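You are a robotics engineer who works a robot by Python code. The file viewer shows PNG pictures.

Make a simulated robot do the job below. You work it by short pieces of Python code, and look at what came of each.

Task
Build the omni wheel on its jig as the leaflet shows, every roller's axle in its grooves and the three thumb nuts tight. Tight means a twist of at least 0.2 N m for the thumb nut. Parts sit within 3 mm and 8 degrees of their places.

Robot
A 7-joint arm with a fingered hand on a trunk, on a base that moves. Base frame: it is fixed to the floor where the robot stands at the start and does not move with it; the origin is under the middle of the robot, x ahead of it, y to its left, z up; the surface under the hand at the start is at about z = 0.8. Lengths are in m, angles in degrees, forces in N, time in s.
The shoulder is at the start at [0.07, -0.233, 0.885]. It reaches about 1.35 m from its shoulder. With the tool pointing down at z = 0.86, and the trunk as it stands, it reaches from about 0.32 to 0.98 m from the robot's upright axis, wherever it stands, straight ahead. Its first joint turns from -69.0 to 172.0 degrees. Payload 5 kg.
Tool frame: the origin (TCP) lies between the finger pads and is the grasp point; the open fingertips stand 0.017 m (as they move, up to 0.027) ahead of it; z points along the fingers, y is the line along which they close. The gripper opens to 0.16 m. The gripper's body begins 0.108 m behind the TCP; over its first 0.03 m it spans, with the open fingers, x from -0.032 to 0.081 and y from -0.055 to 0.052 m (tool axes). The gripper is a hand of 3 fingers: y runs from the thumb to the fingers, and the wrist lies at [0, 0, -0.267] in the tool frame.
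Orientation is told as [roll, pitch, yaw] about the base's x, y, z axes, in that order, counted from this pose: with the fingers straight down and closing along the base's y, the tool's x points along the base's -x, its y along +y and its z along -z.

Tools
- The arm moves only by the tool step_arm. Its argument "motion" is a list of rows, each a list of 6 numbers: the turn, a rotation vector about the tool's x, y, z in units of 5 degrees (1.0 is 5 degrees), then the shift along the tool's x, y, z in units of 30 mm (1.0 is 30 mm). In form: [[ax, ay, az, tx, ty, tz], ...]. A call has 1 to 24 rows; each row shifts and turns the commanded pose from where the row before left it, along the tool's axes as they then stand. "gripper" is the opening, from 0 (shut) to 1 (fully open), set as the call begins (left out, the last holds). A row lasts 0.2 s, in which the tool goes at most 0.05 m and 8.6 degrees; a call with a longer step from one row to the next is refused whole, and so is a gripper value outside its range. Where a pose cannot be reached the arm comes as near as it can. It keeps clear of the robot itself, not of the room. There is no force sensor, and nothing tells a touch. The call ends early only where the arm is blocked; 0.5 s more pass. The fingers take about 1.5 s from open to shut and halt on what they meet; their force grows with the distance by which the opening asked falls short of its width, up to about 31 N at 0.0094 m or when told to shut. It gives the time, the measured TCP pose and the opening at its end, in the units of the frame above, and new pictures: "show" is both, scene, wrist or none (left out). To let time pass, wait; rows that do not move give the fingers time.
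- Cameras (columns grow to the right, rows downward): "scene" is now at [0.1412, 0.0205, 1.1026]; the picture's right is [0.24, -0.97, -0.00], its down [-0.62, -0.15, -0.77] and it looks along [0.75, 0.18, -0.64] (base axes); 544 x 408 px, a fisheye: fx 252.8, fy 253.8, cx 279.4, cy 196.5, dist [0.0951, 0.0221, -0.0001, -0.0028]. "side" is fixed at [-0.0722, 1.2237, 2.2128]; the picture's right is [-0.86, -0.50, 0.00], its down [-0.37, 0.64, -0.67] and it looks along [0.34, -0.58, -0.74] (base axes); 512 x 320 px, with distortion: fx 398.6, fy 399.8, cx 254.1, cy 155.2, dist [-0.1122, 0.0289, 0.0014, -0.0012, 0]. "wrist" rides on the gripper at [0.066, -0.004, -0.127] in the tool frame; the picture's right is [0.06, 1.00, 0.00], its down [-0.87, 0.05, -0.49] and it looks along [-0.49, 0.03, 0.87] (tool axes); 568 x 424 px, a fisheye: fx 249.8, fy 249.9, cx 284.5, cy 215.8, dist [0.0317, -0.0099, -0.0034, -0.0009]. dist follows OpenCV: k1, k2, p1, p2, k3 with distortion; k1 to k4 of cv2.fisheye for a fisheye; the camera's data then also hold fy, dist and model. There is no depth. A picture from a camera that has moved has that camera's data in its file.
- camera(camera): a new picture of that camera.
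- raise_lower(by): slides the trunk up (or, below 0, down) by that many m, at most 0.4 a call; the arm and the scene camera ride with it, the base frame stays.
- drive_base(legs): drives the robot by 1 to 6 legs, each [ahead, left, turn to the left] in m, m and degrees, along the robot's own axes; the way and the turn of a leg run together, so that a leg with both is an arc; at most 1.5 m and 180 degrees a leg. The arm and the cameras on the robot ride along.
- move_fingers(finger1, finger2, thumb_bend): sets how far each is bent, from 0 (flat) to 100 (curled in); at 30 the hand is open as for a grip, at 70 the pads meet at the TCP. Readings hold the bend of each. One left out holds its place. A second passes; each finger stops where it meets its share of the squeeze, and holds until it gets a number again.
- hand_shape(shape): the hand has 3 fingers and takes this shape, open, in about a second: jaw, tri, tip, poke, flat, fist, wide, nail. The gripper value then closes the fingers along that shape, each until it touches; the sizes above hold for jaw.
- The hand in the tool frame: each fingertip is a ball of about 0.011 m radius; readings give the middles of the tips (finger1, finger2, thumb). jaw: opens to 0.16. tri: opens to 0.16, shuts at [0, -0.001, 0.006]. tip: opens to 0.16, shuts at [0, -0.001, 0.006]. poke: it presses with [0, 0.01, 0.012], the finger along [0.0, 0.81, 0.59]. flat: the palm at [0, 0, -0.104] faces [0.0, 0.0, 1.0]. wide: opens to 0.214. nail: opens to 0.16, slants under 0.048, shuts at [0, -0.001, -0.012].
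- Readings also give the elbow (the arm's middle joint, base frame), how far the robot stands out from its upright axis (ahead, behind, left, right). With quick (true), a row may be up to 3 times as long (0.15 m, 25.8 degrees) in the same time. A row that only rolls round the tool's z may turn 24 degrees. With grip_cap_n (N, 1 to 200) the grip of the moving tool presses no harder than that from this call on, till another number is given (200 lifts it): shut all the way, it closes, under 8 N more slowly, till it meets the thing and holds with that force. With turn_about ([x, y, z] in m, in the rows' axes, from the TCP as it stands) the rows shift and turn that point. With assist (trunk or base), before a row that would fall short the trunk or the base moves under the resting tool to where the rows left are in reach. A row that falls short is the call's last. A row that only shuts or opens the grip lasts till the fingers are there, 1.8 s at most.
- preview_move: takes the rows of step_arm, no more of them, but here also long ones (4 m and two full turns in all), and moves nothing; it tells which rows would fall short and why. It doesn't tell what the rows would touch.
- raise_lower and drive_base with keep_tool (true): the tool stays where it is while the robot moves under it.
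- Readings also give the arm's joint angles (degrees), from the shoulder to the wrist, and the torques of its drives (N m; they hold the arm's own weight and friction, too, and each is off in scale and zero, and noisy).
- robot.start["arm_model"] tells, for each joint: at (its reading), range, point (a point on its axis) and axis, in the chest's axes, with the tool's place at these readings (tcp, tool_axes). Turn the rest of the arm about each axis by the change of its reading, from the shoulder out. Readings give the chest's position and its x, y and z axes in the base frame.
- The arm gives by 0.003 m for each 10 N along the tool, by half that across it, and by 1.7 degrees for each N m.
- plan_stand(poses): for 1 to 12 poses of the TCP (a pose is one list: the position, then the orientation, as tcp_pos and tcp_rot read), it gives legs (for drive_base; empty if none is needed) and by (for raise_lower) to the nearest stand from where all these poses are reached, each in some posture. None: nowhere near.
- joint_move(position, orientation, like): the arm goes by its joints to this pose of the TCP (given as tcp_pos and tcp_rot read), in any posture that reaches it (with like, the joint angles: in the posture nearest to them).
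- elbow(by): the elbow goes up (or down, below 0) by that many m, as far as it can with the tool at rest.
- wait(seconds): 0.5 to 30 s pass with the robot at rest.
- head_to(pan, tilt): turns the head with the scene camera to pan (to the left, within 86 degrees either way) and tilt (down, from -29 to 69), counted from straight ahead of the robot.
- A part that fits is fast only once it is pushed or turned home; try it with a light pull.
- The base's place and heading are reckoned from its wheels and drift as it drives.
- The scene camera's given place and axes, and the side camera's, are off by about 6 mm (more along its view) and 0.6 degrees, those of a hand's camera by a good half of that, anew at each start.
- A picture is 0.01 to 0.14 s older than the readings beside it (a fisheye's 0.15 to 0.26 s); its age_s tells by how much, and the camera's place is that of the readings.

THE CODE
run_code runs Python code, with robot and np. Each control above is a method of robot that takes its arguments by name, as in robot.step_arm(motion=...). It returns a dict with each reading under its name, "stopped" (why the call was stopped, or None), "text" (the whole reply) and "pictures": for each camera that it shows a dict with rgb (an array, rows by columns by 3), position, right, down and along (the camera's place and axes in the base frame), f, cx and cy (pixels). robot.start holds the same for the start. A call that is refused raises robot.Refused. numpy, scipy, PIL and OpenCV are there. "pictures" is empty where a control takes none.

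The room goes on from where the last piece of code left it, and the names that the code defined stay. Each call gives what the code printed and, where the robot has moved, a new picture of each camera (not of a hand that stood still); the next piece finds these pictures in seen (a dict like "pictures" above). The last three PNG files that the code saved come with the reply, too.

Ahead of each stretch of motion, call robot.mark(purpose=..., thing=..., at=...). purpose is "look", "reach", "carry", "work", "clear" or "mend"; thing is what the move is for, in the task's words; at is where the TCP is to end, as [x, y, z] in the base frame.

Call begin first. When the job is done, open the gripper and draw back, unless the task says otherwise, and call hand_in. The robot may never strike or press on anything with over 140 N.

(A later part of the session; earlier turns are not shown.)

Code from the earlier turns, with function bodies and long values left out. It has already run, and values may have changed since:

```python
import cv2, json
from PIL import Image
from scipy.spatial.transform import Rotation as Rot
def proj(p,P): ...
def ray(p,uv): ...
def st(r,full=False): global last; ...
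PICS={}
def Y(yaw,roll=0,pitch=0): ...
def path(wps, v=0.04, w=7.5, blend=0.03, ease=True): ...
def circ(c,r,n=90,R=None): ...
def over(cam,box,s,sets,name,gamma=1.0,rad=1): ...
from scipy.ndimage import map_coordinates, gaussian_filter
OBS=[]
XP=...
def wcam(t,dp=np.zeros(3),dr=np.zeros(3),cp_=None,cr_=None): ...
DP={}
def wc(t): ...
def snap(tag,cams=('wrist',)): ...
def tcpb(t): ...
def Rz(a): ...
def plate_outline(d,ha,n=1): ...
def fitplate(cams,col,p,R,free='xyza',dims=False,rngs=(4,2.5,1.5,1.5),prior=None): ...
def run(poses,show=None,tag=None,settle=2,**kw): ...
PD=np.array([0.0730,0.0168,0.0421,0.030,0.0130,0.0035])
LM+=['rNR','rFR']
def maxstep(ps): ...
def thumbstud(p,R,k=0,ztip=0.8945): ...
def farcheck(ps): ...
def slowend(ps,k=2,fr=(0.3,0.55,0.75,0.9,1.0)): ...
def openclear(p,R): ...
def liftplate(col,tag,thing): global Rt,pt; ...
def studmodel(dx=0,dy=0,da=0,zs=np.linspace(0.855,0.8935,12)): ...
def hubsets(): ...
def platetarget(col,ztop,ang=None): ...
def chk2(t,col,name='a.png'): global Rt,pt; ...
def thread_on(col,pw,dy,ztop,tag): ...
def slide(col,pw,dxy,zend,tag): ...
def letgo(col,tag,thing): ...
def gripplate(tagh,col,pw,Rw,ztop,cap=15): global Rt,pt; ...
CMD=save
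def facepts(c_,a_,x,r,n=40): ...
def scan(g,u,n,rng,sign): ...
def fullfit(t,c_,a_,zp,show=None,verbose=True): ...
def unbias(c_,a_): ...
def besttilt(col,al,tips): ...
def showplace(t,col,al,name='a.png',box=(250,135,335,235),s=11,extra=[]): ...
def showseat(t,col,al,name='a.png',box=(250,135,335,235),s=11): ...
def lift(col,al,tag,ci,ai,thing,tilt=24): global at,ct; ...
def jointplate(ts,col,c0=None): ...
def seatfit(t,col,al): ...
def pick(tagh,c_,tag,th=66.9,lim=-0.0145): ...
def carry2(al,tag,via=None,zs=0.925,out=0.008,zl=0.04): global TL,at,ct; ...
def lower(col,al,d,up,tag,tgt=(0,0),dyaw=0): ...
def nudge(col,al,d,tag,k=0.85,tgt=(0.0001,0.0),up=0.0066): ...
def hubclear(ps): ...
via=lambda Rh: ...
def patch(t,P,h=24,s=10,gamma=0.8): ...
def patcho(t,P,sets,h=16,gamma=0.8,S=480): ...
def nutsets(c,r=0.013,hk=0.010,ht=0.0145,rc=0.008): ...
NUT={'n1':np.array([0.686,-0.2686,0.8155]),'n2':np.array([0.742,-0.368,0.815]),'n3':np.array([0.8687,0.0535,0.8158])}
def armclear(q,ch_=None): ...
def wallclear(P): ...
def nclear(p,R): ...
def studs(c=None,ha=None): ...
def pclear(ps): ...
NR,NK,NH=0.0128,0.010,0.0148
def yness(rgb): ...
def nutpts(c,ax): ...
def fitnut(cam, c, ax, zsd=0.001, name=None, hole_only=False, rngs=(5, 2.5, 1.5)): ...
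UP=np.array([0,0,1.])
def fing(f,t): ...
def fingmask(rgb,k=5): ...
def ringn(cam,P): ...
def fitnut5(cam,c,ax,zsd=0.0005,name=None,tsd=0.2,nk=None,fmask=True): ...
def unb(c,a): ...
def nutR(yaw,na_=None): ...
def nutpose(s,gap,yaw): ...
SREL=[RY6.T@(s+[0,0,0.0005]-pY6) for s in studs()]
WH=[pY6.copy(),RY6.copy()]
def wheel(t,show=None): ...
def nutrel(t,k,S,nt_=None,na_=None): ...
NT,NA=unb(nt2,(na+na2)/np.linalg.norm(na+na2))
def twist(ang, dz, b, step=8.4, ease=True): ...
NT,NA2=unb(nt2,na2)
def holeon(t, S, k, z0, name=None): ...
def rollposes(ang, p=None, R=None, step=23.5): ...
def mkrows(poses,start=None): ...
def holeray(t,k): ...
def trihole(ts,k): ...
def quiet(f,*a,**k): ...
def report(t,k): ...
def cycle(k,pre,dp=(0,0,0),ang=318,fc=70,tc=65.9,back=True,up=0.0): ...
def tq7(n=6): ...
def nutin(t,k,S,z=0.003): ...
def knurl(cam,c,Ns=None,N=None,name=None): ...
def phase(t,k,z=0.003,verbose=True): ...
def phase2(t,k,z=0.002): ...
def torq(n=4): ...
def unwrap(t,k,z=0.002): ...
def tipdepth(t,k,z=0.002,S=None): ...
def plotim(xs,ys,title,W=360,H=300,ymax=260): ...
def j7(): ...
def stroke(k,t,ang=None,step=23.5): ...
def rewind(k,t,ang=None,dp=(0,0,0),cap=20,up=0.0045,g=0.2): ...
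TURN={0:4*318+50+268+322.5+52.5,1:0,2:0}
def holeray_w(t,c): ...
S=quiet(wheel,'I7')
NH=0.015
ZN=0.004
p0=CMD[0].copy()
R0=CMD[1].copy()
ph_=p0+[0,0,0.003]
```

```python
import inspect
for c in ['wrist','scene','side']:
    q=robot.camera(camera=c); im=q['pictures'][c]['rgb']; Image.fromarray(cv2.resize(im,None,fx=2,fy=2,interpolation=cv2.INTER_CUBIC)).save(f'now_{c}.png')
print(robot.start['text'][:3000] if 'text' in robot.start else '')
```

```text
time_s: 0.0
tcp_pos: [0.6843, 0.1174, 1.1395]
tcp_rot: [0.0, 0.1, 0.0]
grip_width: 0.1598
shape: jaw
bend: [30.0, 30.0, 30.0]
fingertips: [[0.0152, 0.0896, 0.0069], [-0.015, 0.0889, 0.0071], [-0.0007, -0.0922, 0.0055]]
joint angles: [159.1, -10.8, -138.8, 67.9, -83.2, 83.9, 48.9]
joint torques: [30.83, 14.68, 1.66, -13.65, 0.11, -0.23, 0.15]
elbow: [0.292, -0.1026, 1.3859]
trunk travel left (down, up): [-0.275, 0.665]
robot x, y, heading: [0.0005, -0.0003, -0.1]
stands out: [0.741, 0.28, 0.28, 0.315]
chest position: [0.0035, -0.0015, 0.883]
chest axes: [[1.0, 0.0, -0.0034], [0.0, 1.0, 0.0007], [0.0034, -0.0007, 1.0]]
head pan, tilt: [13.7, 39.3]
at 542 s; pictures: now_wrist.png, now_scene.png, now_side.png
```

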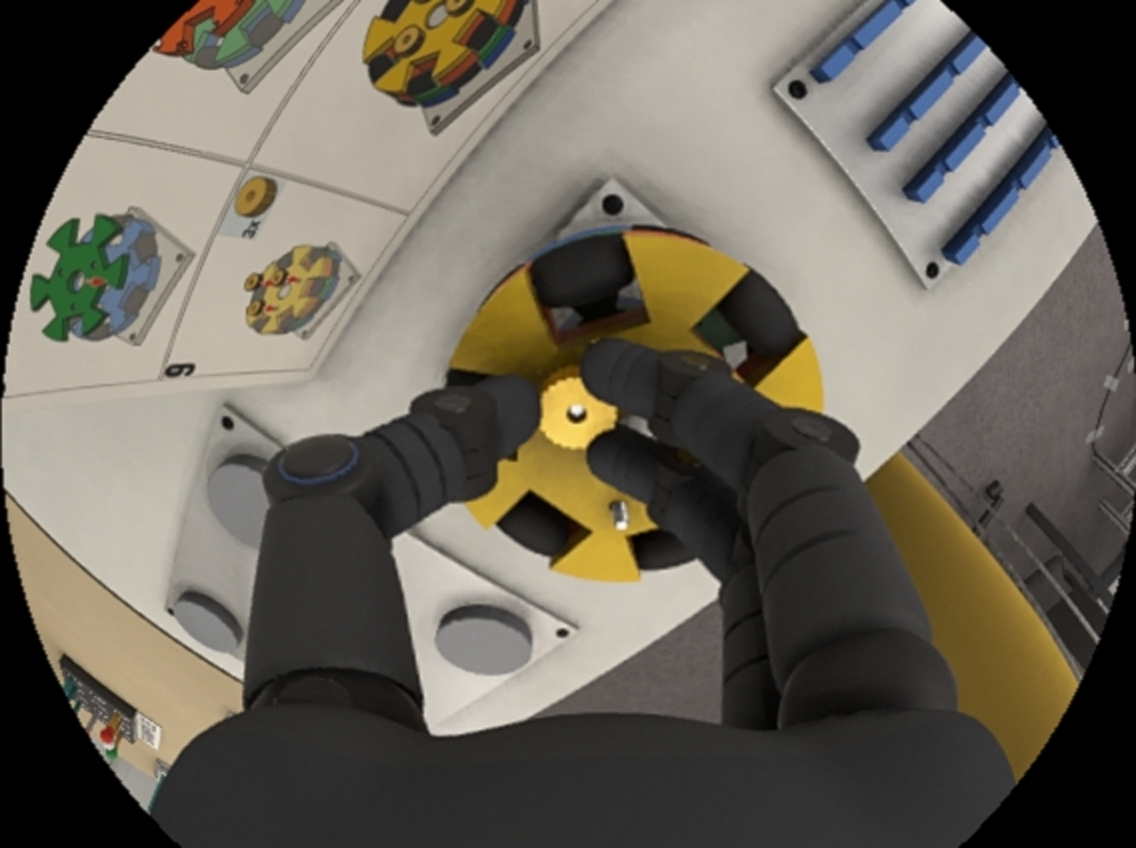

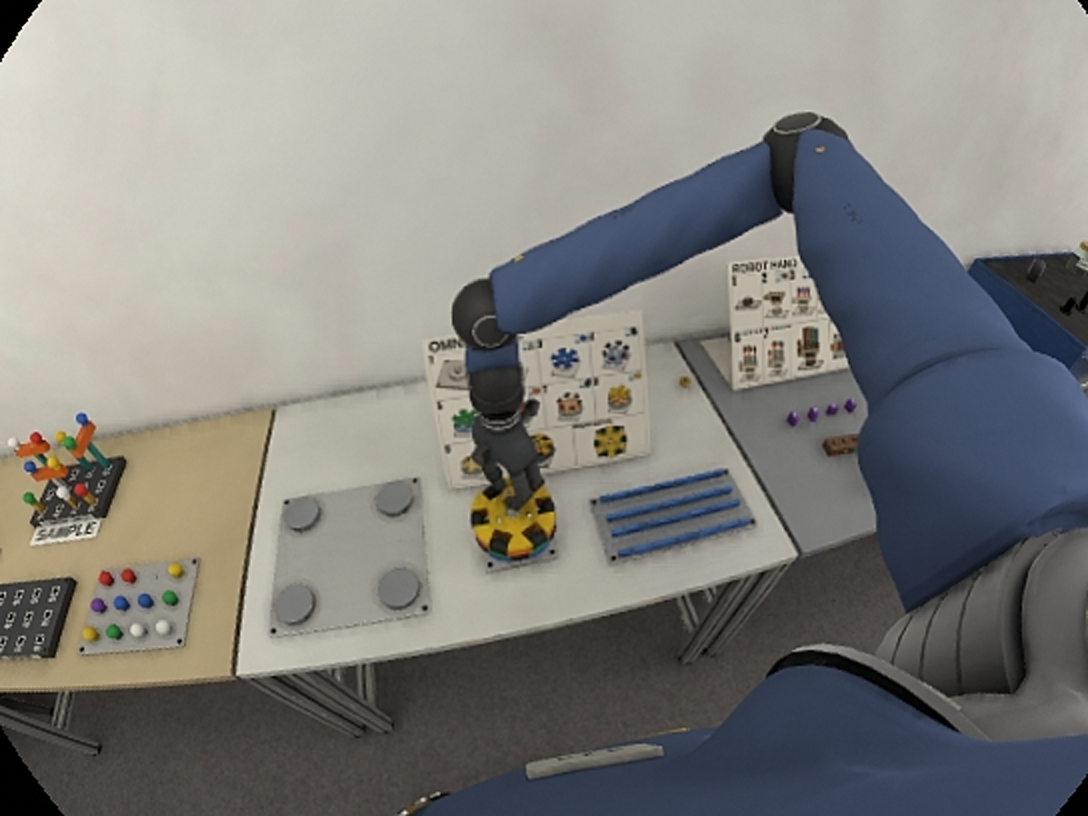

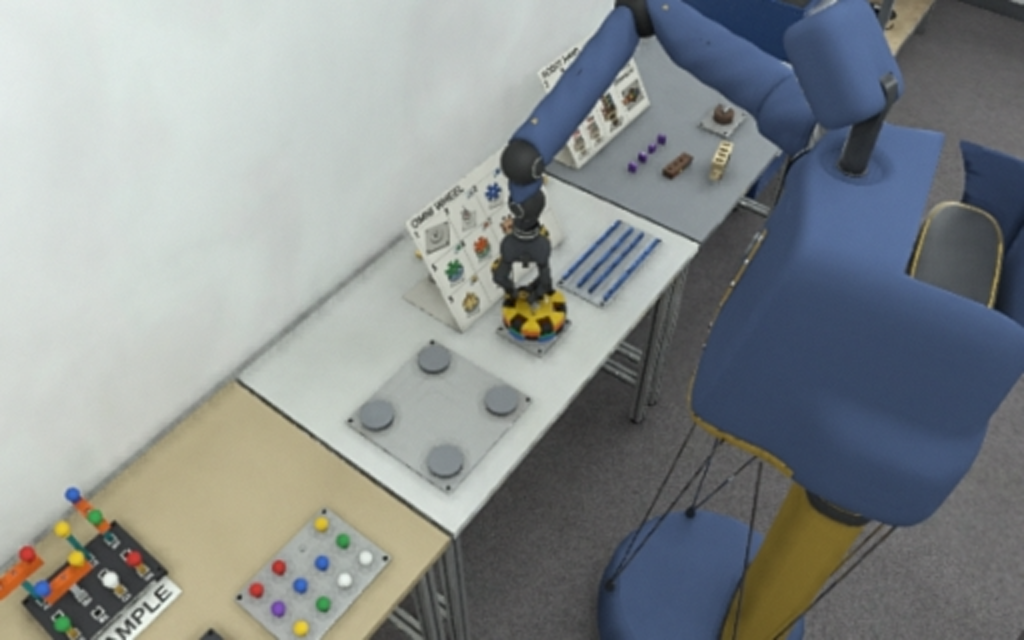

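```python
S=report('K2',0); v=nutin('K2',0,S,0.004); phase2('K2',0,0.004)
print(NK,NH,NR)
ks=list(PICS.keys()); i=ks.index('K2')
for t in ks[i-32:i+1]:
    r=PICS[t]['r']; print(t,r['time_s'],r['tcp_rot'][2],r['tcp_pos'],r['bend'],r['grip_width'],r['shape'],r['joint angles'][6],r['joint torques'][6],[x[1] for x in r['fingertips']])
```

```text
K2 wheel [0.5004 0.1254 0.8835] -37.22 tcp-stud [-0.34 -1.13] over cover 20.8 yaw err 0.76 w 0.0205 [71.0, 68.0, 65.0] J7 -37.3 tq7 0.19
   K2 nut-stud [-0.53  0.29  2.85] in tool [-1.29 -0.5   7.01]
   K2 knurl on wheel 6.1 amp 11.5
0.01 0.015 0.0128
G6 465.6 28.2 [0.5281, 0.1222, 0.9028] [72.0, 70.0, 68.0] 0.0133 fingers 51.8 0.02 [0.0046, 0.0091, -0.0204]
G7 467.3 -76.3 [0.529, 0.1237, 0.9041] [73.0, 68.0, 68.0] 0.0111 fingers 156.9 -0.13 [0.0003, 0.0105, -0.0204]
G8 471.3 -76.5 [0.5285, 0.1265, 0.9027] [63.0, 63.0, 61.0] 0.0417 fingers 156.8 -0.17 [0.0252, 0.0252, -0.0307]
G9 474.0 -75.9 [0.5304, 0.1228, 0.907] [63.0, 63.0, 61.0] 0.0417 fingers 156.4 0.2 [0.0252, 0.0252, -0.0307]
H0 478.6 -120.0 [0.5293, 0.1206, 0.9009] [63.0, 63.0, 61.0] 0.0417 fingers -156.0 -0.01 [0.0252, 0.0244, -0.0307]
H1 480.6 -120.0 [0.5322, 0.1223, 0.9024] [70.0, 69.0, 66.0] 0.0214 fingers -156.0 0.33 [0.0107, 0.0125, -0.0219]
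H2 483.6 134.6 [0.532, 0.1218, 0.902] [70.0, 70.0, 66.0] 0.0211 fingers -52.6 0.24 [0.0114, 0.0124, -0.021]
H3 486.7 30.1 [0.529, 0.1201, 0.9025] [69.0, 69.0, 65.0] 0.0225 fingers 50.5 0.02 [0.0126, 0.0129, -0.0223]
H4 490.3 -74.3 [0.5282, 0.12, 0.9014] [69.0, 70.0, 66.0] 0.0221 fingers 153.7 0.38 [0.0132, 0.0112, -0.0211]
H4b 490.3 -74.3 [0.5282, 0.12, 0.9014] [69.0, 70.0, 66.0] 0.0221 fingers 153.7 0.38 [0.0132, 0.0112, -0.0211]
H5 492.0 -82.1 [0.5304, 0.1183, 0.9027] [68.0, 69.0, 66.0] 0.0235 fingers 161.9 0.35 [0.0132, 0.0135, -0.0225]
H6 496.4 -82.6 [0.5291, 0.1206, 0.9051] [62.0, 62.0, 62.0] 0.0312 jaw 163.7 0.03 [0.026, 0.0268, -0.028]
H7 498.4 22.4 [0.5291, 0.12, 0.9019] [62.0, 62.0, 62.0] 0.0315 jaw 59.4 0.26 [0.026, 0.0268, -0.028]
H8 499.9 22.3 [0.5289, 0.1201, 0.9022] [69.0, 69.0, 65.0] 0.0211 fingers 59.6 0.18 [0.0123, 0.0106, -0.0214]
H9 502.2 -30.0 [0.5291, 0.1198, 0.9021] [70.0, 69.0, 66.0] 0.0197 fingers 111.3 0.13 [0.0101, 0.0106, -0.0205]
I1 506.1 -77.6 [0.531, 0.1197, 0.902] [69.0, 69.0, 66.0] 0.0209 fingers 157.8 0.12 [0.0121, 0.0127, -0.0219]
I2 512.3 -119.1 [0.5303, 0.1198, 0.9028] [62.0, 62.0, 62.0] 0.0319 jaw -156.5 0.17 [0.0266, 0.0271, -0.0286]
I3 517.8 -74.2 [0.531, 0.1185, 0.9018] [69.0, 69.0, 66.0] 0.0218 fingers 153.9 0.63 [0.0126, 0.0114, -0.0206]
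I3b 517.8 -74.2 [0.531, 0.1185, 0.9018] [69.0, 69.0, 66.0] 0.0218 fingers 153.9 0.63 [0.0126, 0.0114, -0.0206]
I4 521.0 -80.1 [0.5311, 0.1183, 0.9015] [69.0, 69.0, 66.0] 0.0211 fingers 159.6 0.43 [0.0126, 0.0114, -0.0206]
I5 524.6 -80.3 [0.5298, 0.1217, 0.9071] [62.0, 62.0, 62.0] 0.0322 jaw 161.0 0.22 [0.0274, 0.0258, -0.0276]
I6 527.2 134.9 [0.5306, 0.1198, 0.9063] [62.0, 62.0, 62.0] 0.0322 jaw -51.1 0.05 [0.0274, 0.0258, -0.0276]
I7 529.1 -120.1 [0.5306, 0.1203, 0.9016] [62.0, 62.0, 62.0] 0.0322 jaw -155.6 0.2 [0.0274, 0.0258, -0.0276]
J0 531.9 -120.1 [0.53, 0.121, 0.9015] [70.0, 70.0, 66.0] 0.0181 fingers -155.6 0.24 [0.0098, 0.0099, -0.0184]
J1 532.7 -125.2 [0.5301, 0.1191, 0.9027] [71.0, 71.0, 67.0] 0.0164 fingers -150.8 0.0 [0.0081, 0.0077, -0.0184]
J2 533.4 -130.2 [0.5299, 0.1202, 0.9031] [71.0, 71.0, 68.0] 0.0173 fingers -145.7 0.44 [0.0098, 0.0098, -0.0189]
J3 534.2 -135.3 [0.5285, 0.1207, 0.9018] [71.0, 71.0, 66.0] 0.0165 fingers -140.9 0.08 [0.009, 0.0072, -0.018]
J4 534.9 -140.3 [0.5301, 0.1199, 0.9008] [71.0, 70.0, 66.0] 0.0159 fingers -136.5 0.22 [0.0081, 0.0104, -0.0198]
J5 534.9 -140.3 [0.5301, 0.1199, 0.9008] [71.0, 70.0, 66.0] 0.0159 fingers -136.5 0.22 [0.0081, 0.0104, -0.0198]
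J6 537.7 -140.2 [0.5306, 0.1199, 0.9034] [62.0, 62.0, 62.0] 0.0327 jaw -136.1 0.07 [0.0263, 0.026, -0.028]
K0 539.5 -140.2 [0.5297, 0.1217, 0.9028] [68.0, 67.0, 65.0] 0.0249 fingers -136.0 0.17 [0.0149, 0.0156, -0.0216]
K1 540.8 161.9 [0.5295, 0.1202, 0.9031] [70.0, 68.0, 65.0] 0.0218 fingers -79.4 0.27 [0.0095, 0.0142, -0.0242]
K2 541.9 119.0 [0.5301, 0.122, 0.9024] [71.0, 68.0, 65.0] 0.0205 fingers -37.3 0.19 [0.0088, 0.0135, -0.0233]
at 542 s; pictures: none, as the robot has not moved
```

```python
W0=[WH[0].copy(),WH[1].copy()]
for t in ['H6','H7','H8','H9','I1','I2','I3','I4','I5','I6','I7','J0','J1','J2','J3','J4','J6','K0','K1','K2']:
    try:
        ph=quiet(phase2,t,0,0.004); p_,R_=tcpb(t); ang=np.degrees(np.arctan2(WH[1][1,0],WH[1][0,0])); ye=np.degrees(Rot.from_matrix(R_@PICS[t]['cmd'][1].T).as_rotvec()[2])
        print(t,'phase',round(ph,1),'wheel',round(ang,1),'yaw',PICS[t]['r']['tcp_rot'][2],'yaw err',round(ye,2),PICS[t]['r']['bend'],PICS[t]['r']['joint torques'][6])
    except Exception as e: print(t,e)
WH[0],WH[1]=W0
```

```text
H6 phase 3.3 wheel -39.5 yaw -82.6 yaw err 0.08 [62.0, 62.0, 62.0] 0.03
H7 phase 3.4 wheel -39.4 yaw 22.4 yaw err 0.02 [62.0, 62.0, 62.0] 0.26
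H8 phase 14.7 wheel -38.7 yaw 22.3 yaw err -0.07 [69.0, 69.0, 65.0] 0.18
H9 phase 6.7 wheel -39.7 yaw -30.0 yaw err 0.05 [70.0, 69.0, 66.0] 0.13
I1 phase 4.4 wheel -39.5 yaw -77.6 yaw err 0.15 [69.0, 69.0, 66.0] 0.12
I2 phase 4.5 wheel -39.6 yaw -119.1 yaw err 0.19 [62.0, 62.0, 62.0] 0.17
I3 phase 9.8 wheel -39.8 yaw -74.2 yaw err 0.33 [69.0, 69.0, 66.0] 0.63
I4 phase 3.3 wheel -39.7 yaw -80.1 yaw err 0.34 [69.0, 69.0, 66.0] 0.43
I5 phase 2.4 wheel -39.6 yaw -80.3 yaw err 0.22 [62.0, 62.0, 62.0] 0.22
I6 phase 2.5 wheel -38.2 yaw 134.9 yaw err 0.41 [62.0, 62.0, 62.0] 0.05
I7 phase 2.1 wheel -39.6 yaw -120.1 yaw err 0.39 [62.0, 62.0, 62.0] 0.2
J0 phase 6.0 wheel -38.2 yaw -120.1 yaw err 0.3 [70.0, 70.0, 66.0] 0.24
J1 phase 5.8 wheel -39.8 yaw -125.2 yaw err 0.46 [71.0, 71.0, 67.0] 0.0
J2 phase 2.3 wheel -39.8 yaw -130.2 yaw err 0.23 [71.0, 71.0, 68.0] 0.44
J3 phase 2.1 wheel -38.9 yaw -135.3 yaw err 0.39 [71.0, 71.0, 66.0] 0.08
J4 phase 9.5 wheel -39.9 yaw -140.3 yaw err 0.58 [71.0, 70.0, 66.0] 0.22
J6 phase 6.0 wheel -39.5 yaw -140.2 yaw err 0.34 [62.0, 62.0, 62.0] 0.07
K0 phase 5.8 wheel -39.6 yaw -140.2 yaw err 0.33 [68.0, 67.0, 65.0] 0.17
K1 phase 5.8 wheel -39.7 yaw 161.9 yaw err 0.42 [70.0, 68.0, 65.0] 0.27
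K2 phase 6.1 wheel -37.2 yaw 119.0 yaw err 0.76 [71.0, 68.0, 65.0] 0.19
at 542 s; pictures: none, as the robot has not moved
```

```python
robot.mark(purpose='work',thing='thumb nut 1: tighten',at=[0.5296,0.1205,0.903])
run([(CMD[0]+np.array([-0.0005,0.001,-0.0012]),CMD[1])],grip_cap_n=200)
fing(71.3,67.3)
quiet(run,rollposes(-68,step=20),tag='L0'); S=report('L0',0); print(last['fingertips']); phase2('L0',0,0.004); nutin('L0',0,S,0.004)
im=PICS['L0']['wrist']['rgb']; Image.fromarray(cv2.resize(im[130:290,210:390],None,fx=5,fy=5,interpolation=cv2.INTER_CUBIC)).save('a.png')
```

```text
t 542.6 pos [0.53, 0.1213, 0.9023] rot [-0.3, -0.2, 119.4] w 0.0197 stopped None q [94.5, 31.3, -117.3, 115.8, -65.5, -7.5, -37.4]
   err mm [-1.1 -3.3 -1.5] deg [-0.06 -0.2   0.39]
t 543.9 pos [0.5298, 0.1246, 0.9033] rot [-0.4, -0.3, 119.2] w 0.0172 stopped None q [94.6, 31.4, -117.2, 115.8, -65.5, -7.3, -37.3]
    [[0.0149, 0.011, 0.0069], [-0.0145, 0.005, 0.0028], [0.0003, -0.0168, 0.0068]] [69.0, 72.0, 70.0]
   L0 wheel [0.5028 0.1265 0.8836] -37.17 tcp-stud [-0.73 -2.94] over cover 22.2 yaw err -0.6 w 0.0171 [71.0, 68.0, 69.0] J7 29.7 tq7 0.58
[[0.0149, 0.0093, 0.0045], [-0.0141, 0.0146, 0.009], [-0.0002, -0.0192, 0.007]]
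   L0 knurl on wheel 7.2 amp 0.0
   L0 nut-stud [-0.44 -0.7   6.15] in tool [-1.88  1.23  5.18]
at 546 s; pictures: scene, wrist, side, a.png
```

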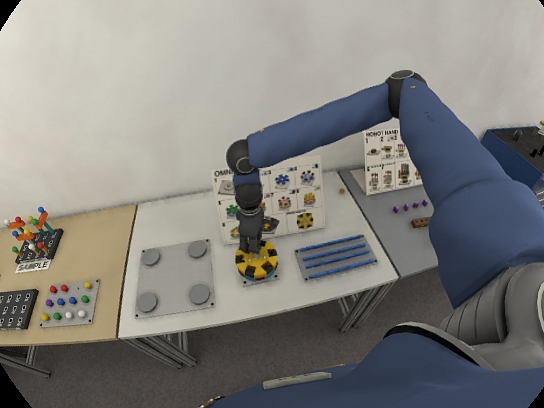

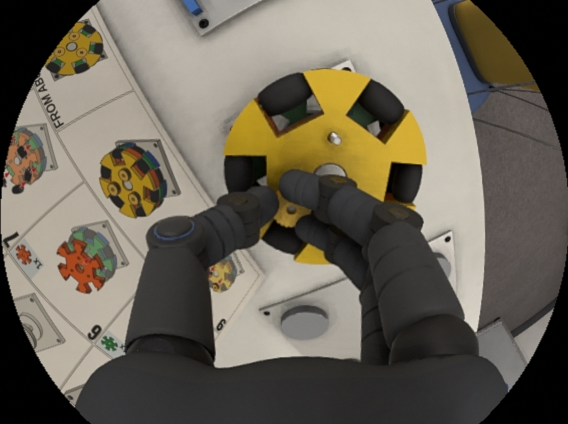

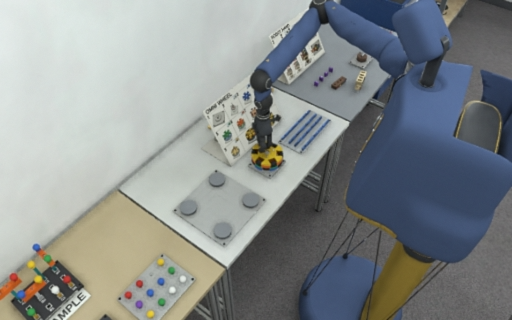

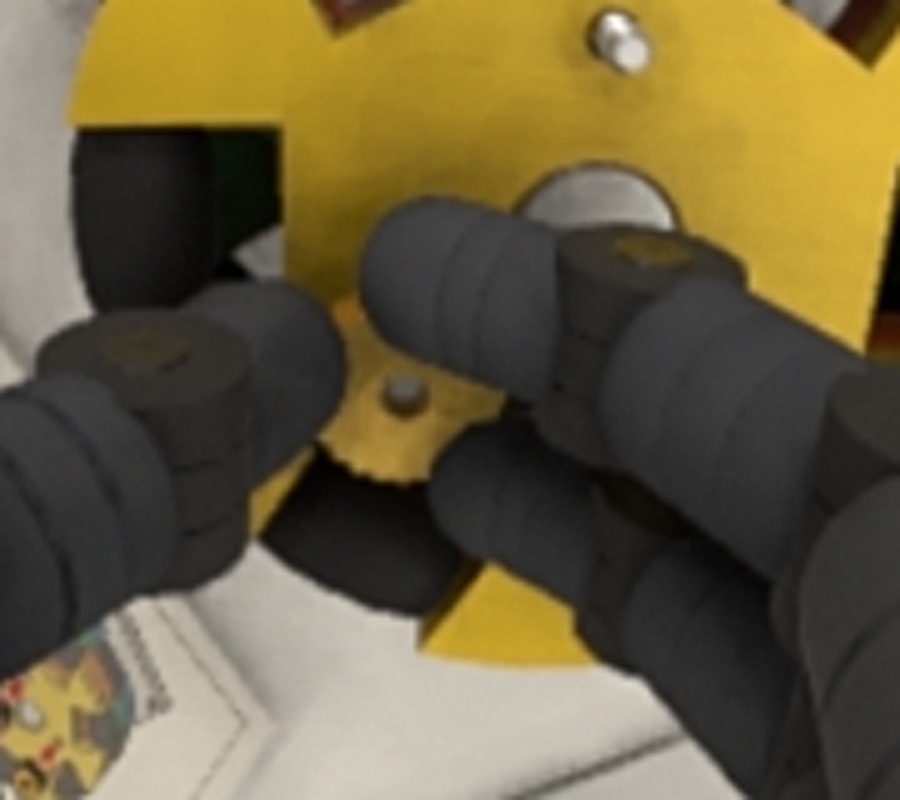

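```python
r=robot.camera(camera='wrist'); 
robot.mark(purpose='clear',thing='thumb nut 1',at=[0.5296,0.1205,0.912])
p0=CMD[0].copy()
quiet(run,[(p0,CMD[1]),(p0+[0,0,0.001],CMD[1]),(p0+[0,0,0.004],CMD[1]),(p0+[0,0,0.007],CMD[1])],gripper=0.24,tag='L1'); S=report('L1',0); print(last['fingertips']); phase2('L1',0,0.004); nutin('L1',0,S,0.004); holeon('L1',S,0,0.004,'a.png')
```

```text
L1 wheel [0.5029 0.1265 0.8841] -39.19 tcp-stud [0.21 0.77] over cover 26.3 yaw err -0.61 w 0.0387 [61.0, 60.0, 60.0] J7 29.9 tq7 0.25
[[0.0154, 0.0296, 0.0057], [-0.0149, 0.0297, 0.0055], [0.0002, -0.0315, 0.0054]]
   L1 knurl on wheel 14.3 amp 5.6
   L1 nut-stud [0.87 0.83 0.98] in tool [-0.41 -0.44 14.39]
L1 nut top over stud tip 3.28 over cover 14.22 sideways -0.26 n 24
at 549 s; pictures: scene, wrist, side, a.png
```

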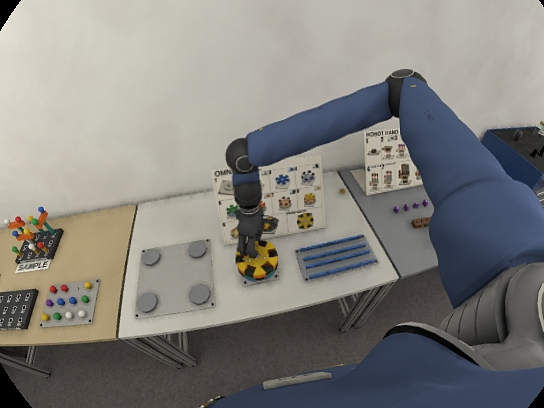

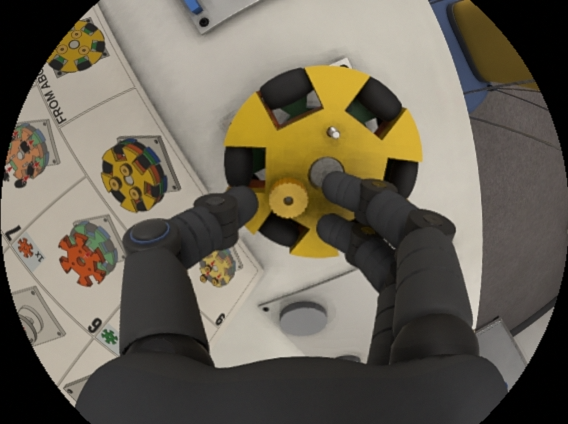

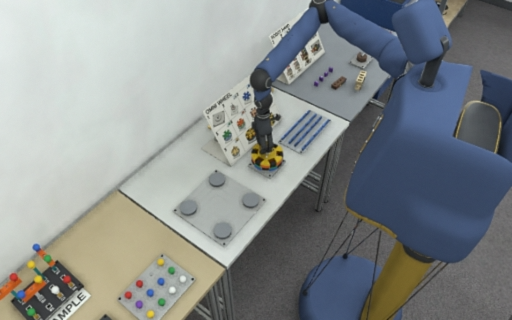

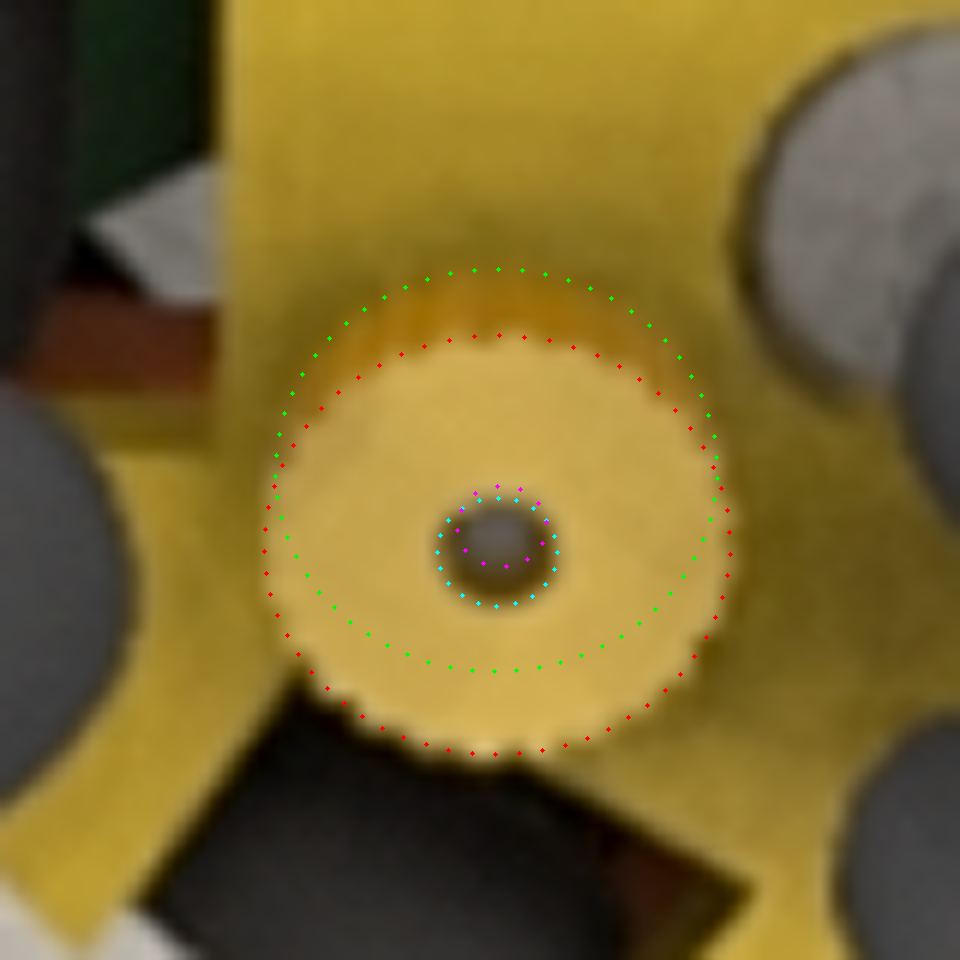

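```python
W0=[WH[0].copy(),WH[1].copy()]
for t in ['G6','G9','H0','H3','H6','H7','I2','I5','I6','I7','J6','K0','K1','K2','L0','L1']:
    quiet(wheel,t); p,R,_=quiet(fitplate,[wc(t)],'yellow',WH[0],WH[1],free='xyzart',rngs=(2,1.5,1.5)) if False else (WH[0],WH[1],0)
    print(t,np.round(p*1e3,1),PICS[t]['r']['tcp_rot'][2],np.round(DP.get(t,np.zeros(6))[:3]*1e3,1))
WH[0],WH[1]=W0
```

```text
G6 [500.  126.1 882.8] 28.2 [-0.  -0.2  0.1]
G9 [500.5 125.4 883.1] -75.9 [-0.2 -0.1  0.1]
H0 [500.  124.8 882.6] -120.0 [-0.4 -0.9  0.2]
H3 [500.2 125.4 883.9] 30.1 [ 0.1  0.1 -0. ]
H6 [500.8 126.2 883.8] -82.6 [ 0.1  0.2 -0.2]
H7 [500.4 125.5 883.3] 22.4 [0.3 0.  0.1]
I2 [500.4 124.6 882.7] -119.1 [-0.2 -1.5 -0.8]
I5 [500.4 126.7 884.6] -80.3 [ 0.3  0.3 -0.3]
I6 [502.4 124.9 882.7] 134.9 [ 1.4 -0.9 -1.3]
I7 [500.3 124.6 882.7] -120.1 [-0.2 -1.1 -0.3]
J6 [500.2 124.8 882.5] -140.2 [-0.7 -1.  -1.3]
K0 [500.2 124.9 882.1] -140.2 [-0.4 -0.9 -0.9]
K1 [500.7 125.4 882.9] 161.9 [-0.1 -1.5  0.1]
K2 [500.4 125.4 883.5] 119.0 [-0.9 -1.5  0.8]
L0 [502.8 126.5 883.6] 51.4 [ 1.5 -0.6  2.6]
L1 [502.9 126.5 884.1] 51.4 [1.8 0.1 0.9]
at 549 s; pictures: none, as the robot has not moved
```

```python
print(XP.keys())
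for t in ['K2','L0','L1','H3','H7']:
    print(t,[(o[2],np.round(proj(wc(t),XP[o[2]])[0]-o[3],2).tolist(),np.round(proj(wcam(t,np.zeros(3),np.zeros(3)),XP[o[2]])[0]-o[3],2).tolist()) for o in OBS if o[0]==t and o[2] in XP])
t='L1'; P,_=plate_outline(PD,30); S=quiet(wheel,t)
over(wc(t),(150,0,480,380),3,[P@WH[1].T+WH[0],np.array(list(XP.values())),np.vstack([circ(s,0.0025,12) for s in S])],'a.png',0.8,rad=2)
for t in ['K2','L1','H7','J6']:
    quiet(wheel,t); fitplate([wc(t)],'yellow',WH[0],WH[1],free='xyzrpa',rngs=(2,1.5,1.5))
```

```text
dict_keys(['jFL', 'jFR', 'jNL', 'n1', 'n2', 'n3', 'foot', 'jNR', 'rNL', 'rFL', 'rNR', 'rFR'])
K2 [('jFR', [0.02, 0.13], [1.14, -0.87]), ('rFL', [0.0, -0.04], [0.59, -2.14]), ('rNL', [0.06, -0.11], [1.76, -2.54])]
L0 [('jNR', [-0.03, 0.25], [0.48, 1.38]), ('rFL', [-0.06, -0.28], [-0.22, -2.0])]
L1 [('jNR', [-0.04, 0.25], [0.19, 2.25]), ('rFL', [-0.03, -0.23], [0.55, -0.81])]
H3 [('rFL', [0.0, 0.01], [0.06, 0.23])]
H7 [('rFL', [-0.0, 0.01], [-0.14, 0.37])]
yellow p [0.5003 0.1253 0.8833] rpy [  0.2    0.22 -37.29] n 67 med px 0.17 sd [0.08 0.08 0.16 2.2  4.17 1.46] 
yellow p [0.5029 0.1264 0.8841] rpy [ -0.01   0.05 -39.17] n 95 med px 0.12 sd [0.05 0.04 0.12 3.24 2.49 1.2 ] 
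yellow p [0.5004 0.1255 0.8833] rpy [ -0.03   0.05 -39.39] n 110 med px 0.14 sd [0.04 0.05 0.09 2.28 2.23 1.16] 
yellow p [0.5002 0.1248 0.8825] rpy [ -0.05   0.08 -39.54] n 95 med px 0.15 sd [0.08 0.06 0.15 2.15 3.11 1.2 ]
at 549 s; pictures: a.png
```

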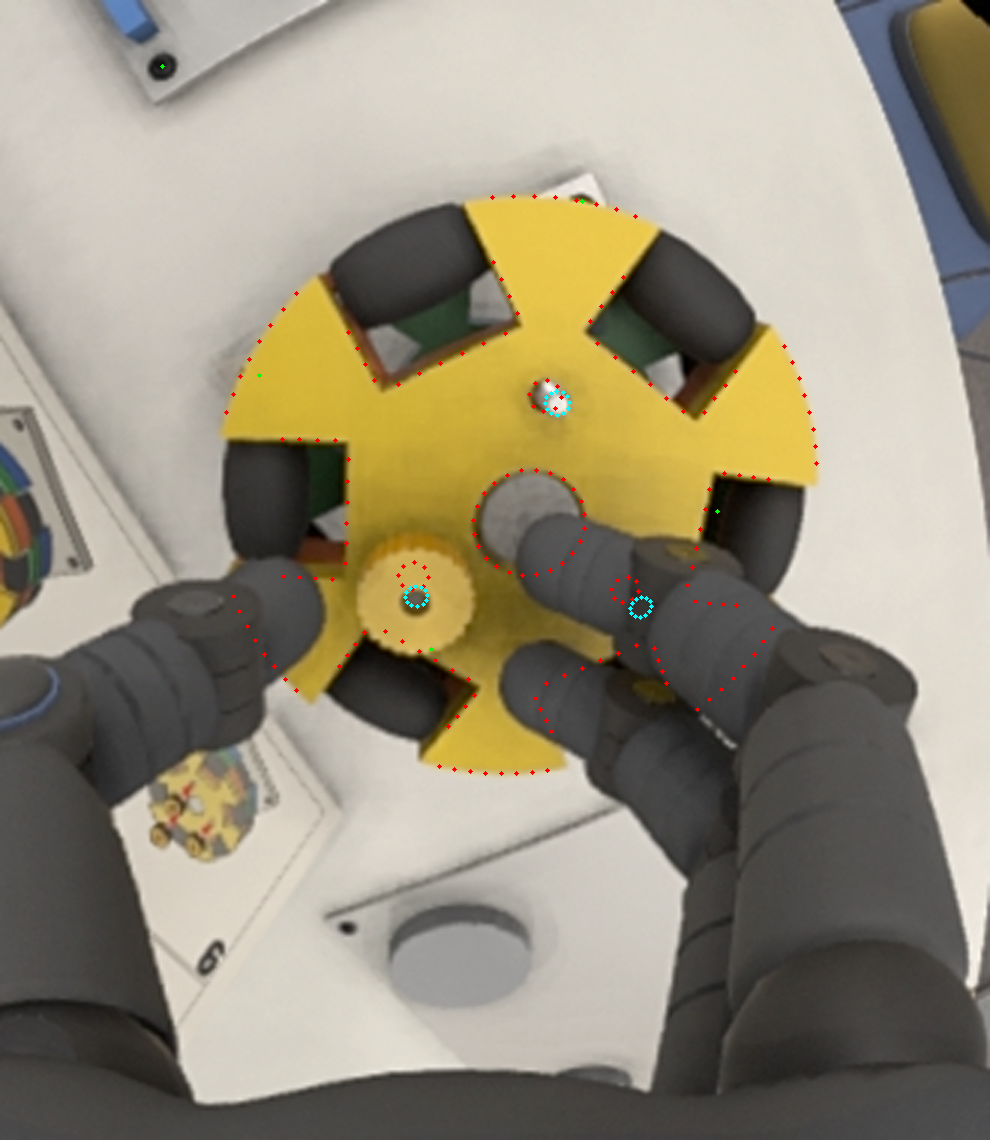

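```python
OBS[:]=[o for o in OBS if not (o[0] in ('L0','L1') and o[2]=='jNR')]
def toptex(t,k,z=0.004,rr=np.linspace(0.0048,0.0108,13)):
    S=quiet(wheel,t); cam=wc(t); h=quiet(holeon,t,S,k,z); c=S[k]+[0,0,h]
    c=quiet(fitnut5,cam,c,UP,0.0005,tsd=0.005)[0]; ang=np.degrees(np.arctan2(WH[1][1,0],WH[1][0,0]))
    a=np.radians(np.arange(0,360,2.0)+ang); P=np.array([c+r*np.c_[np.cos(a),np.sin(a),0*a] for r in rr]); u=proj(cam,P.reshape(-1,3))
    g=cam['rgb'].astype(float)[...,:2].mean(2); v=map_coordinates(g,[u[:,1],u[:,0]],order=3).reshape(len(rr),-1)
    X=(P-c).reshape(-1,3)[:,:2]*100; A=np.c_[np.ones(len(X)),X,X**2,X[:,0]*X[:,1]]; v=v.ravel(); v=v/(A@np.linalg.lstsq(A,v,rcond=None)[0])-1
    v=v.reshape(len(rr),-1); v-=v.mean(1,keepdims=True); return v
def texturn(a,b):
    cc=np.array([(np.roll(a,-s,1)*b).sum() for s in range(180)])/np.sqrt((a*a).sum()*(b*b).sum()); i=np.argsort(-cc); 
    pk=[j for j in i if cc[j]>=cc[j-1] and cc[j]>=cc[(j+1)%180]][:3]; return [(int(2*j),round(float(cc[j]),2)) for j in pk]
W0=[WH[0].copy(),WH[1].copy()]
ts=['G9','H0','H6','H7','I2','I5','I6','I7','J6','L1']; TX={t:toptex(t,0) for t in ts}
for a,b in zip(ts[:-1],ts[1:]): print(a,b,texturn(TX[a],TX[b]),round(TX[b].std()*100,2))
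im=np.vstack([np.vstack([cv2.resize(np.clip(128+TX[t]*2500,0,255).astype(np.uint8),(1080,78),interpolation=cv2.INTER_CUBIC),np.zeros((4,1080),np.uint8)]) for t in ts]); Image.fromarray(im).save('a.png')
```

```text
G9 H0 [(46, 0.35), (118, 0.27), (200, 0.24)] 1.03
H0 H6 [(316, 0.27), (28, 0.19), (140, 0.16)] 1.39
H6 H7 [(258, 0.48), (352, 0.18), (338, 0.15)] 1.31
H7 I2 [(142, 0.29), (224, 0.23), (254, 0.15)] 1.07
I2 I5 [(196, 0.23), (158, 0.18), (274, 0.13)] 1.77
I5 I6 [(256, 0.41), (342, 0.13), (124, 0.09)] 0.68
I6 I7 [(338, 0.24), (242, 0.21), (218, 0.11)] 1.08
I7 J6 [(16, 0.34), (98, 0.25), (308, 0.07)] 1.08
J6 L1 [(168, 0.36), (88, 0.21), (240, 0.04)] 1.62
at 549 s; pictures: a.png
```

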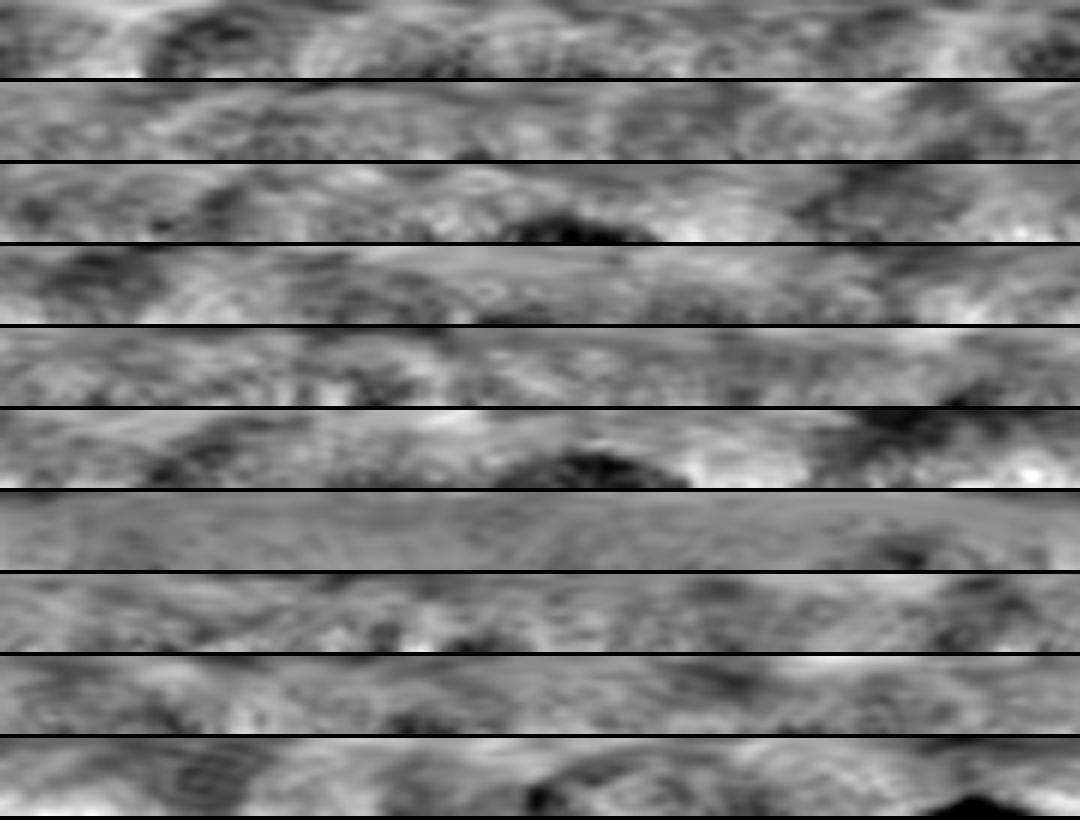

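```python
LM0=list(LM); print(LM)
n2=NUT['n2']; YP=25
wps=[(np.array([0.527,0.115,0.945]),Y(49)),(np.array([0.525,-0.22,0.935]),Y(35)),(np.array([0.63,-0.325,0.905]),Y(28)),(np.array([n2[0]-0.008,n2[1],0.875]),Y(YP)),(np.array([n2[0],n2[1],0.852]),Y(YP))]
ps=path(wps,v=0.04,w=7.5,blend=0.04); print(len(ps),maxstep(ps),pclear(ps))
r=robot.preview_move(motion=mkrows(ps[:24])); print(r['text'][:600])
print(NT,NA)
for t in [k for k in PICS if k[0] in 'N' ][:12]: print(t,PICS[t]['r']['tcp_pos'],PICS[t]['r']['tcp_rot'],PICS[t]['r']['bend'],PICS[t]['r']['fingertips'])
print(list(PICS.keys())[-90:])
```

```text
['jFL', 'jFR', 'jNL', 'jNR', 'rFL', 'rNL', 'rNR', 'rFR']
18 [ 1.9 39. ] [102, 109, 105, 101, 97, 93, 89, 84, 82, 85, 72, 61, 59, 58, 66, 87, 108, 113]
every row is in reach
fingertips at the last pose, as now bent (base frame): [[0.716, -0.35, 0.848], [0.742, -0.336, 0.848], [0.755, -0.398, 0.849]]
[-0.0005  0.0037  0.0066] [ 0.0305  0.0782 -0.9965]
['B3', 'B4', 'B5', 'B6', 'B7', 'B8', 'B9', 'B10', 'B11', 'B12', 'B13', 'B14', 'C1', 'C2', 'C3', 'C4', 'C5', 'C6', 'C7', 'C8', 'D0', 'D1', 'D2', 'D3', 'D4', 'D5', 'D6', 'E1', 'E2', 'E3', 'E4', 'E5', 'E6', 'E7', 'E8', 'E9', 'E10', 'E11', 'E12', 'E13', 'F1a', 'F1b', 'F1c', 'F2a', 'F2b', 'F2c', 'F3a', 'F3b', 'F3c', 'G0', 'G1', 'G2', 'G3', 'G4', 'G5', 'G6', 'G7', 'G8', 'G9', 'H0', 'H1', 'H2', 'H3', 'H4', 'H4b', 'H5', 'H6', 'H7', 'H8', 'H9', 'I1', 'I2', 'I3', 'I3b', 'I4', 'I5', 'I6', 'I7', 'J0', 'J1', 'J2', 'J3', 'J4', 'J5', 'J6', 'K0', 'K1', 'K2', 'L0', 'L1']
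at 549 s; pictures: scene, wrist, side
```

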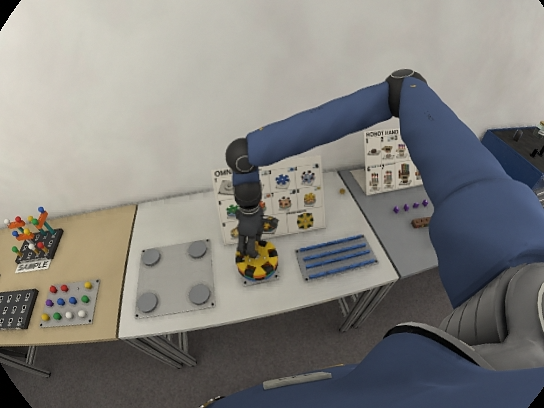

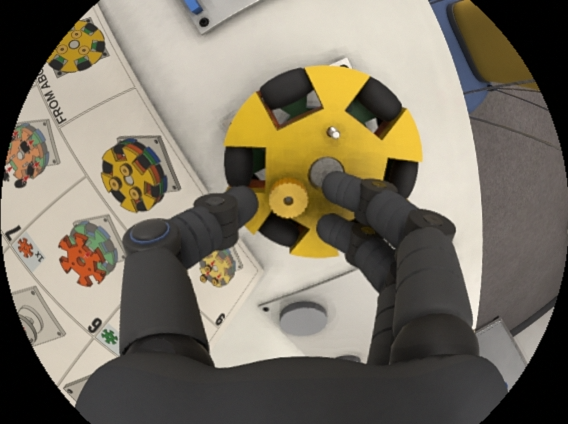

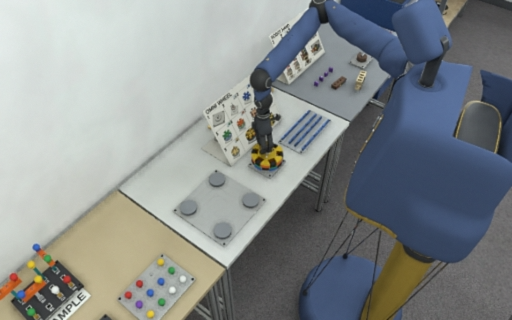

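```python
robot.mark(purpose='reach',thing='thumb nut 2',at=[float(n2[0]),float(n2[1]),0.820])
print(np.round([p for p,R in ps[:4]],3))
run(ps,tag='M0')
c2=fitnut(wc('M0'),n2,UP,0.0007,None,rngs=(8,5,2.5)); c2=fitnut(wc('M0'),c2,UP,0.0007,'a.png'); print(tcpb('M0'))
```

```text
[[0.529 0.119 0.929]
 [0.527 0.092 0.944]
 [0.527 0.053 0.943]
 [0.526 0.014 0.942]]
t 554.2 pos [0.7416, -0.3702, 0.8541] rot [-0.1, 0.1, 25.4] w 0.0392 stopped None q [89.0, 50.7, -117.1, 67.5, -63.7, 9.3, -6.3]
   err mm [-0.4 -2.2  2.1] deg [-0.13  0.05  0.4 ]
M0 tcp est [ 0.7418 -0.37    0.8545] minus cmd mm [-0.2 -2.   2.5] deg [-0.05  0.01  0.4 ]
nut [ 0.742 -0.368  0.815] n 0 0 med 0.0 hole dr px 0.0
nut [ 0.742 -0.368  0.815] n 0 0 med 0.0 hole dr px 0.0
(array([ 0.7418, -0.37  ,  0.8545]), array([[-0.9034, -0.4289, -0.0001],
       [-0.4289,  0.9034, -0.0009],
       [ 0.0005, -0.0008, -1.    ]]))
at 554 s; pictures: scene, wrist, side, a.png
```

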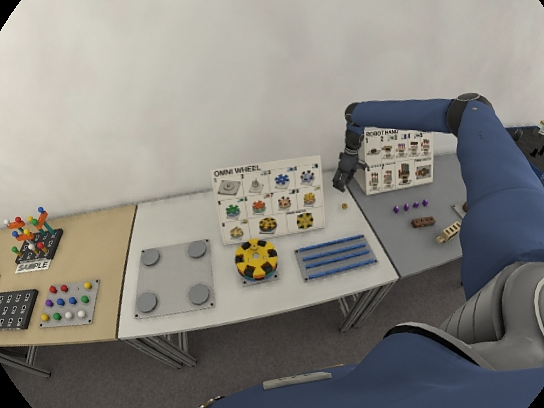

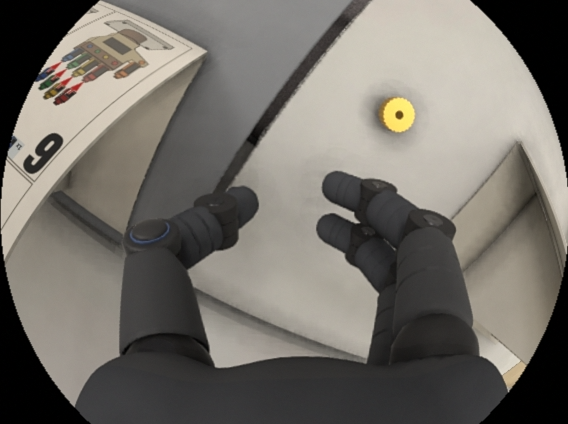

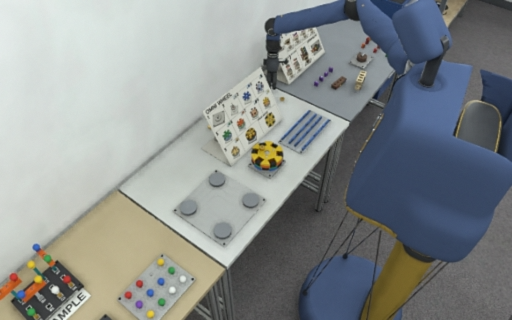

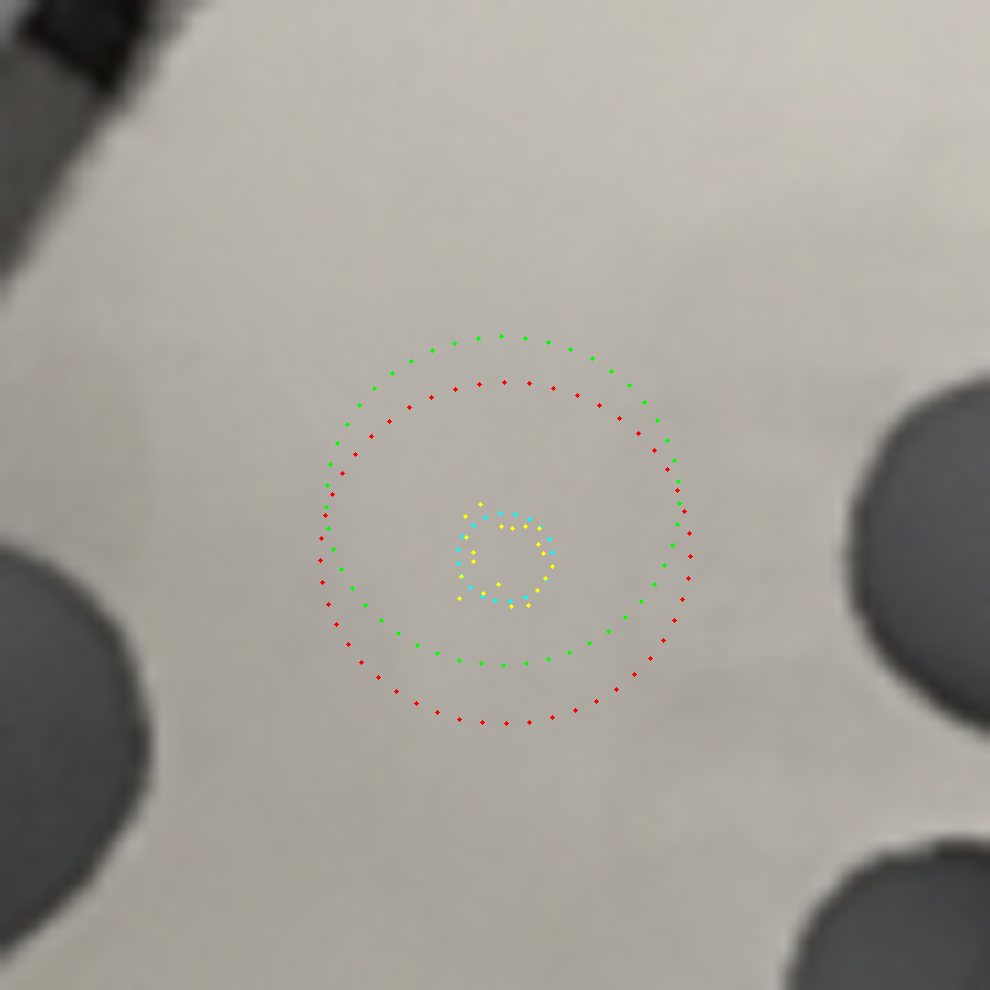

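```python
cam=wc('M0'); r_=ray(cam,np.array([[399.,114.5]]))[0]; c2=cam['position']+r_*(0.8155-cam['position'][2])/r_[2]; print(c2)
c2=fitnut(cam,c2,UP,0.0007,None,rngs=(5,2.5)); c2=fitnut(cam,c2,UP,0.003,'a.png'); print(XP['n1'],XP['n2'],XP['n3'],NUT)
print([(o[0],o[1],o[2],np.round(o[3],1)) for o in OBS if o[2] in ('n1','n2','n3')])
q=robot.camera(camera='scene'); sc=q['pictures']['scene']; print(proj(sc,np.array([NUT['n1'],NUT['n2'],c2])))
Image.fromarray(cv2.resize(sc['rgb'][140:260,290:420],None,fx=7,fy=7,interpolation=cv2.INTER_CUBIC)).save('b.png')
```

```text
[ 0.652  -0.3285  0.8155]
nut [ 0.652  -0.3282  0.8155] n 50 20 med 0.29 hole dr px -0.21
nut [ 0.652  -0.3282  0.8155] n 50 20 med 0.28 hole dr px -0.21
[ 0.6858 -0.268   0.8154] [ 0.7419 -0.3673  0.8135] [0.8674 0.0529 0.817 ] {'n1': array([ 0.686 , -0.2686,  0.8155]), 'n2': array([ 0.742, -0.368,  0.815]), 'n3': array([0.8687, 0.0535, 0.8158])}
[('h1', 'wrist', 'n1', array([313.3,  85.7])), ('h1', 'wrist', 'n2', array([257.8, 120. ])), ('h1', 'wrist', 'n3', array([455.5, 180.7])), ('h2', 'wrist', 'n1', array([353.7,  37.4])), ('h2', 'wrist', 'n2', array([247.7,  63.2])), ('h2', 'wrist', 'n3', array([487.2, 237.9])), ('h3', 'wrist', 'n3', array([525.9, 270.1])), ('h7', 'wrist', 'n1', array([375.9,  61.7]))]
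[[328.9212 202.3412]
 [341.716  189.0264]
 [344.0693 204.1284]]
at 554 s; pictures: a.png, b.png
```

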